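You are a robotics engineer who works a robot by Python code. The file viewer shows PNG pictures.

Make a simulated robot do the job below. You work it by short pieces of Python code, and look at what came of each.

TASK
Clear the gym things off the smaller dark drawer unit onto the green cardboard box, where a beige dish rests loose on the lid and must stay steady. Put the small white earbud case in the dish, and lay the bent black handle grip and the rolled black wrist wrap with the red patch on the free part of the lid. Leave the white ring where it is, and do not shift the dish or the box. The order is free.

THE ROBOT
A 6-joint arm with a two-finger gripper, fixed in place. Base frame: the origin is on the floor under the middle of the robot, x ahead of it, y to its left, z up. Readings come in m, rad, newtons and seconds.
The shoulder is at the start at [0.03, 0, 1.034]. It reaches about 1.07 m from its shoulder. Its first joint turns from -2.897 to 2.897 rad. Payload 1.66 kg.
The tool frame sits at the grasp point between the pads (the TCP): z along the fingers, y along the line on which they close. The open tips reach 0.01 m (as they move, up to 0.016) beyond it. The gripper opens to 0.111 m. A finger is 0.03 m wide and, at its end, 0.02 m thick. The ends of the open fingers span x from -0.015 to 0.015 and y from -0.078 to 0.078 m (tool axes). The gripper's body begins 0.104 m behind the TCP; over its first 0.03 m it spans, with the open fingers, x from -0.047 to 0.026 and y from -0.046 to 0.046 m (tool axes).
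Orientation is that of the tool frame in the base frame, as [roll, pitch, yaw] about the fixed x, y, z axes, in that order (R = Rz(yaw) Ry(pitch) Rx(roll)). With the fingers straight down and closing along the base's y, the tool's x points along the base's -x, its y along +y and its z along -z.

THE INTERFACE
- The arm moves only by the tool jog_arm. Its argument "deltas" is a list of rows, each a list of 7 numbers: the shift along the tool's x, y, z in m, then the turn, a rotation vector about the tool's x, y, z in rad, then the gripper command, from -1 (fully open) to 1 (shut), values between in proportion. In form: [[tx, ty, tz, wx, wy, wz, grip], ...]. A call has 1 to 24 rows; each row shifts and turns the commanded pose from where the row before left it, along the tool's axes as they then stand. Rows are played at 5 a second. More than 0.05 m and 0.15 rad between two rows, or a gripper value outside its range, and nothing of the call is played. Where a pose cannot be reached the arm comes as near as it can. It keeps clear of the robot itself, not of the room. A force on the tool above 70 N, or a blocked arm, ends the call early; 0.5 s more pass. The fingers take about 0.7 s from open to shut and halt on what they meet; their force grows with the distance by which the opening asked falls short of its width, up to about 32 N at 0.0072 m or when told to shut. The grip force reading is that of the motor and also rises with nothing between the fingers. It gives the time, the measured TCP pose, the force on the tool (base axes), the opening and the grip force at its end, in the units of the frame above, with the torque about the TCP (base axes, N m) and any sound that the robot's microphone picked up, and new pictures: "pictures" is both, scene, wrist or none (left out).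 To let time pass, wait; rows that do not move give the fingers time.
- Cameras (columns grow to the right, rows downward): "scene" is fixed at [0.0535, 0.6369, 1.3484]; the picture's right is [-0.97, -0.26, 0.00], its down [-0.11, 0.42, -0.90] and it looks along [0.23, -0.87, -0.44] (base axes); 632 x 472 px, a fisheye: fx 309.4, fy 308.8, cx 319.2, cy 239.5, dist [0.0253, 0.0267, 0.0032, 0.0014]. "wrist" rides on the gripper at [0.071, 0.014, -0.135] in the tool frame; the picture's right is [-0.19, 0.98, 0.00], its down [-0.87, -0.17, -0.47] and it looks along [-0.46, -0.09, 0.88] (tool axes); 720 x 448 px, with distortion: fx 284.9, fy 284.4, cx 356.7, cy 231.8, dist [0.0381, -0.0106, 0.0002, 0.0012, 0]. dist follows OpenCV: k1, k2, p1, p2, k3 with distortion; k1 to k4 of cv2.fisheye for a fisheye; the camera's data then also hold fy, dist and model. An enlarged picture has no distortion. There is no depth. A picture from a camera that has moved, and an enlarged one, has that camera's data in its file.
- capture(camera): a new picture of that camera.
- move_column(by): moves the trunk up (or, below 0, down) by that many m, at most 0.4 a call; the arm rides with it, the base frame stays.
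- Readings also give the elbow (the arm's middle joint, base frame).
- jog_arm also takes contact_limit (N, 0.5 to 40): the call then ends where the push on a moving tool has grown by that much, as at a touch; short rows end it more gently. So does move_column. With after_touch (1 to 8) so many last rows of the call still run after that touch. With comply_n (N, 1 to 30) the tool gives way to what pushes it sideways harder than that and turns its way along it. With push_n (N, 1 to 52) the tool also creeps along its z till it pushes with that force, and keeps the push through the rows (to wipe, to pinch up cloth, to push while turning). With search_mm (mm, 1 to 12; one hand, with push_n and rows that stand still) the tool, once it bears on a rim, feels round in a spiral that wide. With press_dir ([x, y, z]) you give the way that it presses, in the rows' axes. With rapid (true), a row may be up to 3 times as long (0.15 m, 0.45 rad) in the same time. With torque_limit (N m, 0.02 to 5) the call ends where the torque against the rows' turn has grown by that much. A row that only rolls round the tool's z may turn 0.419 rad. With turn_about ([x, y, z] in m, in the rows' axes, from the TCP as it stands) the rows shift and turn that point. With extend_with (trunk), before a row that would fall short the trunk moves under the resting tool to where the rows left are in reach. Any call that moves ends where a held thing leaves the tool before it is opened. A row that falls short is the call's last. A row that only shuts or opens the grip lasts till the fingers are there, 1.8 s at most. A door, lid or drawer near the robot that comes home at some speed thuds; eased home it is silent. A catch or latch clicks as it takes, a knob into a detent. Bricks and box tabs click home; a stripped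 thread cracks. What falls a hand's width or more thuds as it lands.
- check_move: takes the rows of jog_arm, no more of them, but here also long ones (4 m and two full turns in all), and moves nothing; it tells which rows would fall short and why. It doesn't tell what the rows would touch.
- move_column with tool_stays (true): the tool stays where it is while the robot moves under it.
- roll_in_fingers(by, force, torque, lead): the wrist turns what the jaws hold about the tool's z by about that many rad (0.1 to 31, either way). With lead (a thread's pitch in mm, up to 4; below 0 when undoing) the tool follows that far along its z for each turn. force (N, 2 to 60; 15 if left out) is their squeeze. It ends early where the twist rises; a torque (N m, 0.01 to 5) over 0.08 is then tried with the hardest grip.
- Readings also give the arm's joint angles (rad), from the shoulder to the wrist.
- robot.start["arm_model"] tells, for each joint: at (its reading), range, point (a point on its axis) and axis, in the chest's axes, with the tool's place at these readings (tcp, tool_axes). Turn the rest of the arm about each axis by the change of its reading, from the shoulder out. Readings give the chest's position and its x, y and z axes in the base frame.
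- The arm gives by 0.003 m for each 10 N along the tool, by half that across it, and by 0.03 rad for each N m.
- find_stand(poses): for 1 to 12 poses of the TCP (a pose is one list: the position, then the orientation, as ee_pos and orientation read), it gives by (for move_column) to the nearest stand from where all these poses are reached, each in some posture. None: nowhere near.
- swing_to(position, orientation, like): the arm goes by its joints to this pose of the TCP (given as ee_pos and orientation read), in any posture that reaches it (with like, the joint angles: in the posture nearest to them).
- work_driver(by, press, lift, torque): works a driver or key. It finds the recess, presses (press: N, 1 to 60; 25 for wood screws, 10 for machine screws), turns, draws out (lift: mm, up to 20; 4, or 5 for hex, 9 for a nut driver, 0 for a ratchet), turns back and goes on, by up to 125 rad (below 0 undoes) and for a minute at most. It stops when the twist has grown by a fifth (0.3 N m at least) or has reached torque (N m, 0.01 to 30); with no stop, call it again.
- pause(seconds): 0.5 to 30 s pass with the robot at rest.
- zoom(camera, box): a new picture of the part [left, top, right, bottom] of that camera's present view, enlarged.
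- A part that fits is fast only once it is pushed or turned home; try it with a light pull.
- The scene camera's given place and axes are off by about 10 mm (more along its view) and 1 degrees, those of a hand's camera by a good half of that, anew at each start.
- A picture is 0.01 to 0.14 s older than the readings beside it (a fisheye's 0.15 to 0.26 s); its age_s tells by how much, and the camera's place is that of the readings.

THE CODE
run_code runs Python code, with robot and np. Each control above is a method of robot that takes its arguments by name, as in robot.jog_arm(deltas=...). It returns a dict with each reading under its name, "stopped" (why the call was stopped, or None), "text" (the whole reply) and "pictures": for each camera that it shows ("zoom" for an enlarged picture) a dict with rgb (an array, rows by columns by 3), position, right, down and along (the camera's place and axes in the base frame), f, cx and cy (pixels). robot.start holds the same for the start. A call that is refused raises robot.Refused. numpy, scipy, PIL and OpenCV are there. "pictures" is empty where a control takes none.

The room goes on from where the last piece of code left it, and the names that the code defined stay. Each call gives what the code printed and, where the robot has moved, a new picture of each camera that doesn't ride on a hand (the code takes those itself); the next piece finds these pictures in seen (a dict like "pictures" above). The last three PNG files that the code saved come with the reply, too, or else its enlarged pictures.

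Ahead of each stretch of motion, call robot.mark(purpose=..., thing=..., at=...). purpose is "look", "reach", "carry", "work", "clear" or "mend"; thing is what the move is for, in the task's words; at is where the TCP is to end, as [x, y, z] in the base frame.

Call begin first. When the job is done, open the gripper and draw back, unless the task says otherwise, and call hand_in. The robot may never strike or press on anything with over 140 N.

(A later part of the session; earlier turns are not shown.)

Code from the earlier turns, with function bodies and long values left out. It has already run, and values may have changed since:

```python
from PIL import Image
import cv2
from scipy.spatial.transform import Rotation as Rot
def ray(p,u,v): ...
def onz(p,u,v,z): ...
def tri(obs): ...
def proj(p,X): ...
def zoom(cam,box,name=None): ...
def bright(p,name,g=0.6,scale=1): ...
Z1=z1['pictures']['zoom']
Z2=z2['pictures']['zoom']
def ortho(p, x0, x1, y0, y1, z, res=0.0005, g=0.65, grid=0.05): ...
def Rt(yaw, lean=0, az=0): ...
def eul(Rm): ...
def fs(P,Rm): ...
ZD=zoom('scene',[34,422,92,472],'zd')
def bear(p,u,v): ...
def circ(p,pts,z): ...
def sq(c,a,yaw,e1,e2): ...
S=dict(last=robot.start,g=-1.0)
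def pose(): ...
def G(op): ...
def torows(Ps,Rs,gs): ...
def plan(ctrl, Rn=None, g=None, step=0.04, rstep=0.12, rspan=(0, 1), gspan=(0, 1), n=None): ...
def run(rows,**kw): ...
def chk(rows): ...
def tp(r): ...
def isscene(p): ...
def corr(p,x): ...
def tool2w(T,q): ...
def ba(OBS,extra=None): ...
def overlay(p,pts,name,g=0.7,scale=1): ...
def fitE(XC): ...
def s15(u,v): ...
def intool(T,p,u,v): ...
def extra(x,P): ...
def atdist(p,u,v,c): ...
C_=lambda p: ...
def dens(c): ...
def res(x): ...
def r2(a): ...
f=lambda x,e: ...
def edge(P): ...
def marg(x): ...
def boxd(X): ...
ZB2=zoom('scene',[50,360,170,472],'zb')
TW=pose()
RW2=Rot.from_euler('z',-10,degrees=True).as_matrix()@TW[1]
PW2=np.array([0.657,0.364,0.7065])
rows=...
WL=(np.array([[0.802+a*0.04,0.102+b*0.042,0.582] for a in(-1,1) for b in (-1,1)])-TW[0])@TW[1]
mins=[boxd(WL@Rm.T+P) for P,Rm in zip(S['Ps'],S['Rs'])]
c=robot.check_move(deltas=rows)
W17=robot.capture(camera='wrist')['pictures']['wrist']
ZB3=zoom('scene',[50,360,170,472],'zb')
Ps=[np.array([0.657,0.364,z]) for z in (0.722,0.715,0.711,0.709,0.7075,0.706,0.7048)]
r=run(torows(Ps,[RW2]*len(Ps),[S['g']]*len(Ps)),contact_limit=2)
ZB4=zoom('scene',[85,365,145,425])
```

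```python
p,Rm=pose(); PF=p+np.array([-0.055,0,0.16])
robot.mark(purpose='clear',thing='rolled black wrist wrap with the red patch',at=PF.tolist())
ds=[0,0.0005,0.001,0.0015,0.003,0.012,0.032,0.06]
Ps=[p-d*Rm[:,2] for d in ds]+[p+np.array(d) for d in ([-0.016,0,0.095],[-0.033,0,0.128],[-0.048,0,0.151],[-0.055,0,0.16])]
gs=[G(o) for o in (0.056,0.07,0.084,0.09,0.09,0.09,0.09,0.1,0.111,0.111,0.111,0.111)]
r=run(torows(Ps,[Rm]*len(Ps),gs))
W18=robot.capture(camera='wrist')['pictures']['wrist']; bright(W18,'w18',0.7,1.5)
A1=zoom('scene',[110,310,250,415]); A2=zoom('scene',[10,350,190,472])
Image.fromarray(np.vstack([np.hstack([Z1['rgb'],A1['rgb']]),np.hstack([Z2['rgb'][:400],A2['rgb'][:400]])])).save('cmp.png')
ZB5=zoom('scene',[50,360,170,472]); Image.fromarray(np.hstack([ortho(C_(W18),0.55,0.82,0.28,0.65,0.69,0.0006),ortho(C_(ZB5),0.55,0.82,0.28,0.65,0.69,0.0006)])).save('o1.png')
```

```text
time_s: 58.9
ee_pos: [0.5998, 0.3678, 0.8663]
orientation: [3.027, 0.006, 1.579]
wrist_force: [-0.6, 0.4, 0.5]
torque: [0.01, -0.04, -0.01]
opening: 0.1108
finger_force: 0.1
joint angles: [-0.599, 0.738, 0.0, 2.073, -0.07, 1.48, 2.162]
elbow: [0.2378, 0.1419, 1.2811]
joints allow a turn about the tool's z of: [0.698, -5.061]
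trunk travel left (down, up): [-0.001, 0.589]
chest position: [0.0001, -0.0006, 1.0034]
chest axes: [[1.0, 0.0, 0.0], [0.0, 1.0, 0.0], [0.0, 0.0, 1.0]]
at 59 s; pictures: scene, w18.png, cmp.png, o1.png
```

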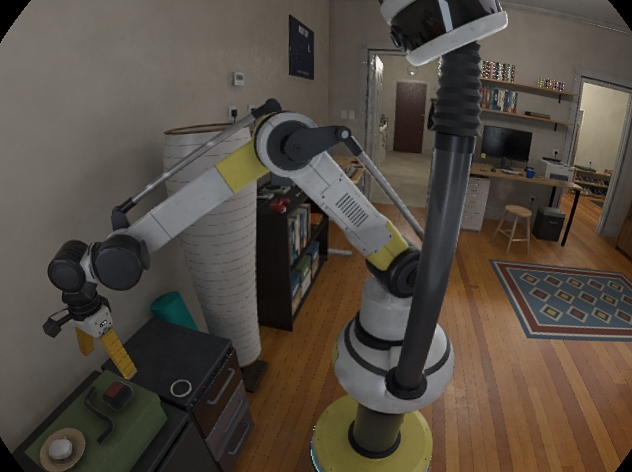

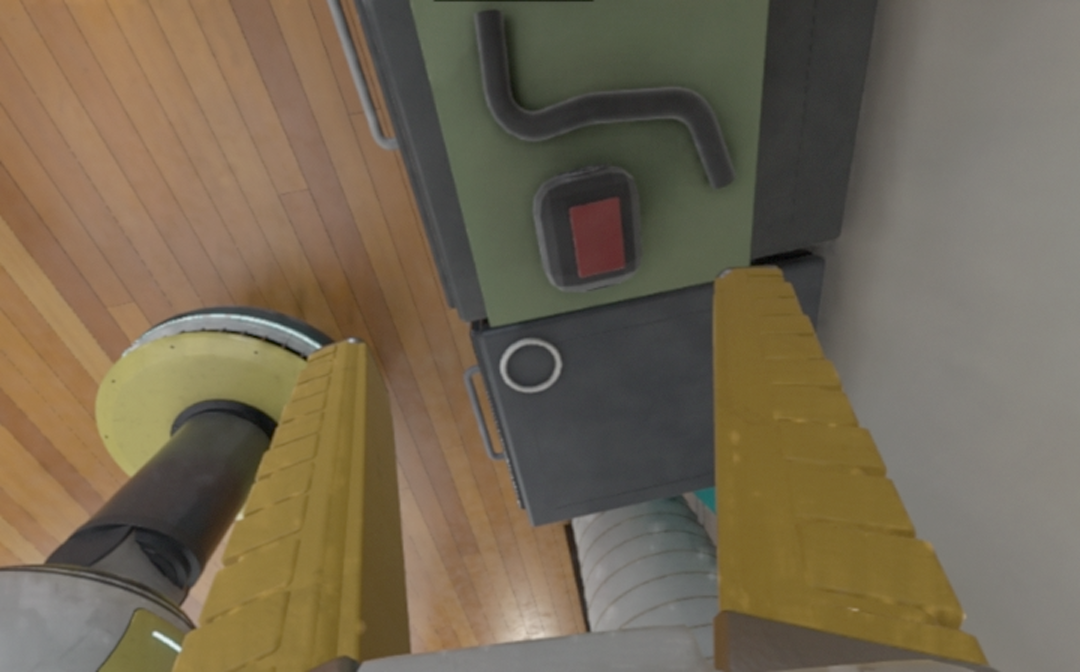

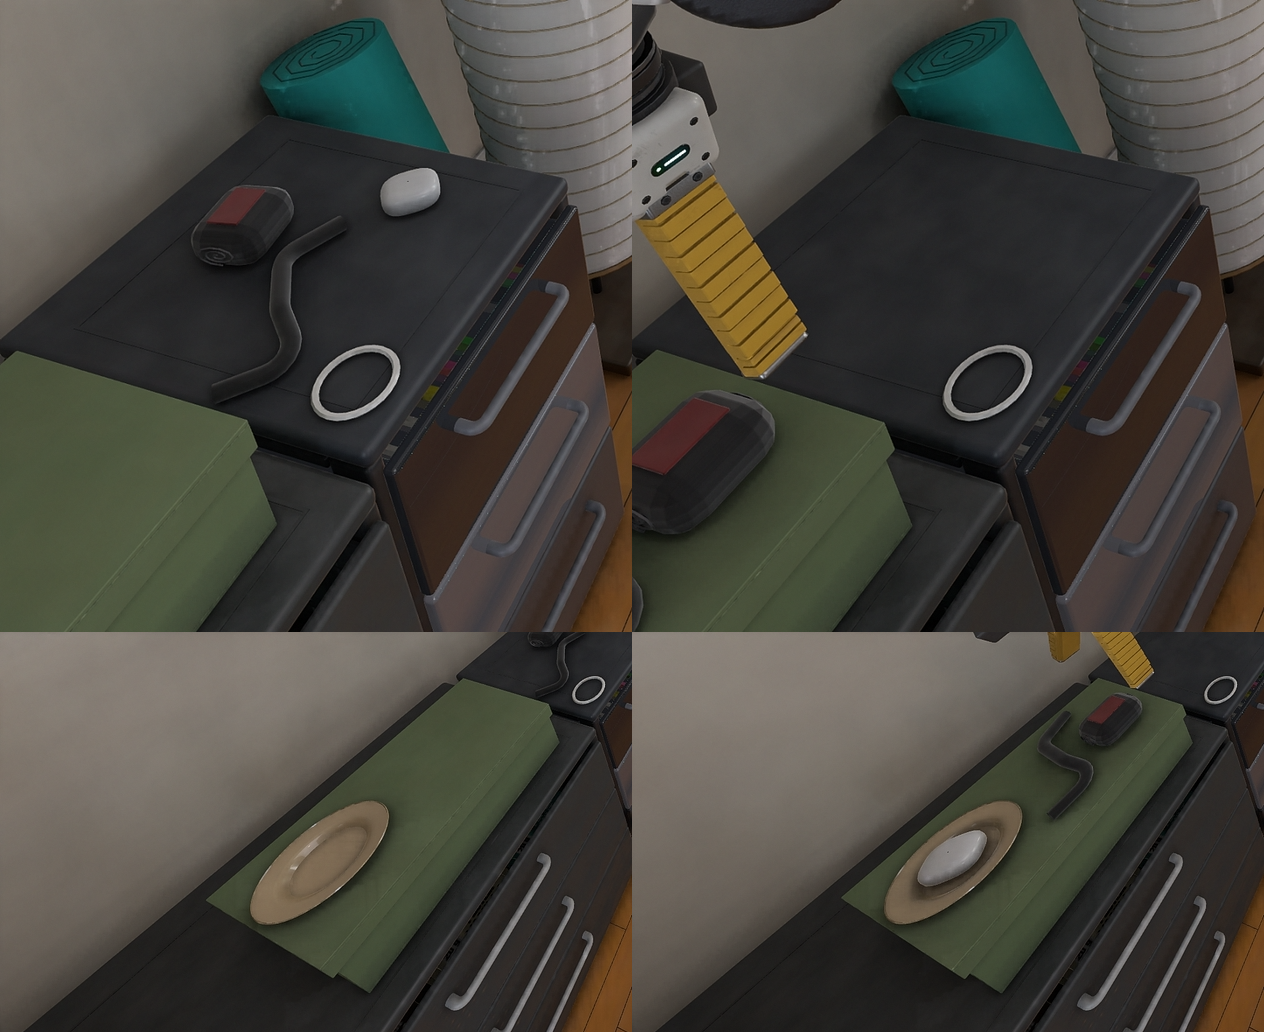

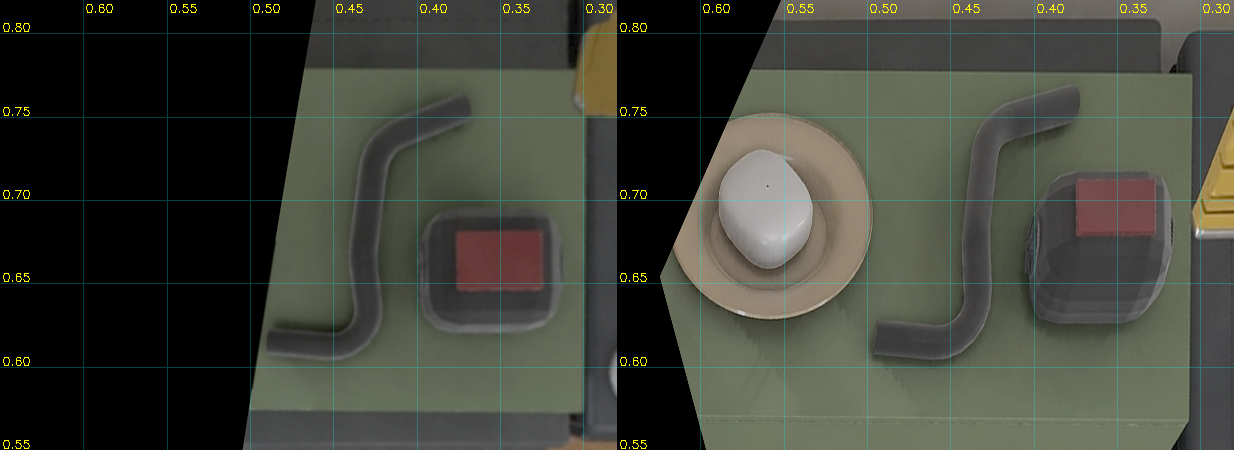

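```python
def shift(p0,p1,uv,z,h=22):
    g0=cv2.GaussianBlur(p0['rgb'],(3,3),0).astype(np.float32);g1=cv2.GaussianBlur(p1['rgb'],(3,3),0).astype(np.float32);u,v=uv
    m=cv2.matchTemplate(g1[v-h-25:v+h+25,u-h-25:u+h+25],g0[v-h:v+h,u-h:u+h],cv2.TM_CCOEFF_NORMED); iv,iu=np.unravel_index(m.argmax(),m.shape)
    return (onz(C_(p1),u+iu-25,v+iv-25,z)-onz(C_(p0),u,v,z))[:2]*1000,round(float(m.max()),2)
ZD9=zoom('scene',[34,422,92,472])
print('lid corner mm',shift(Z1,A1,(247,430),0.68),'box foot',shift(Z1,A1,(276,524),0.572),'far corner',shift(Z2,A2,(207,268),0.684))
print('dish',shift(ZD,ZD9,(120,505),0.701),shift(ZD,ZD9,(530,145),0.701),'ring',shift(Z1,A1,(356,382),0.585,50))
print('before wrap set down',shift(Z1,A1,(276,524),0.572)[0],shift(ZB2,ZB3,(572,150),0.684),shift(ZB3,ZB5,(572,150),0.684))
ZB6=zoom('scene',[85,365,145,425]); print('at release',shift(ZB4,ZB6,(250,500),0.693,35))
```

```text
lid corner mm (array([-4.5056,  0.2677]), 0.99) box foot (array([-2.6976,  0.0004]), 0.98) far corner (array([-0.8176, -2.01  ]), 0.99)
dish (array([-1.3758, -0.8737]), 0.99) (array([-0.847 , -0.9901]), 0.99) ring (array([0., 0.]), 1.0)
before wrap set down [-2.6976  0.0004] (array([0., 0.]), 1.0) (array([-5.0021,  0.5899]), 1.0)
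at release (array([-3.0173, -0.1598]), 0.98)
at 59 s; pictures: 204_zoom.png, 205_zoom.png
```

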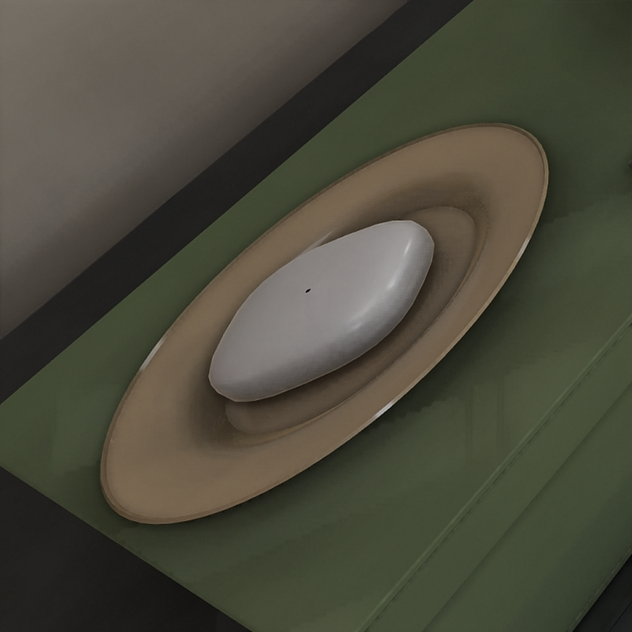

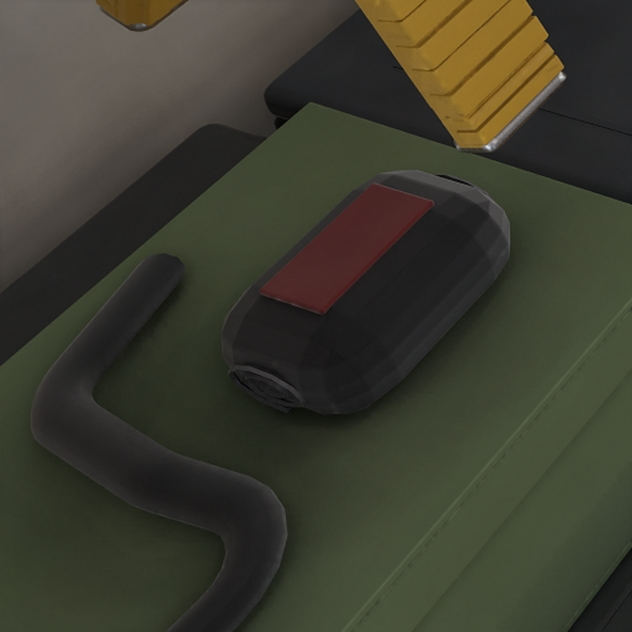

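Request:
hand_in()

```text
Handed in.
```

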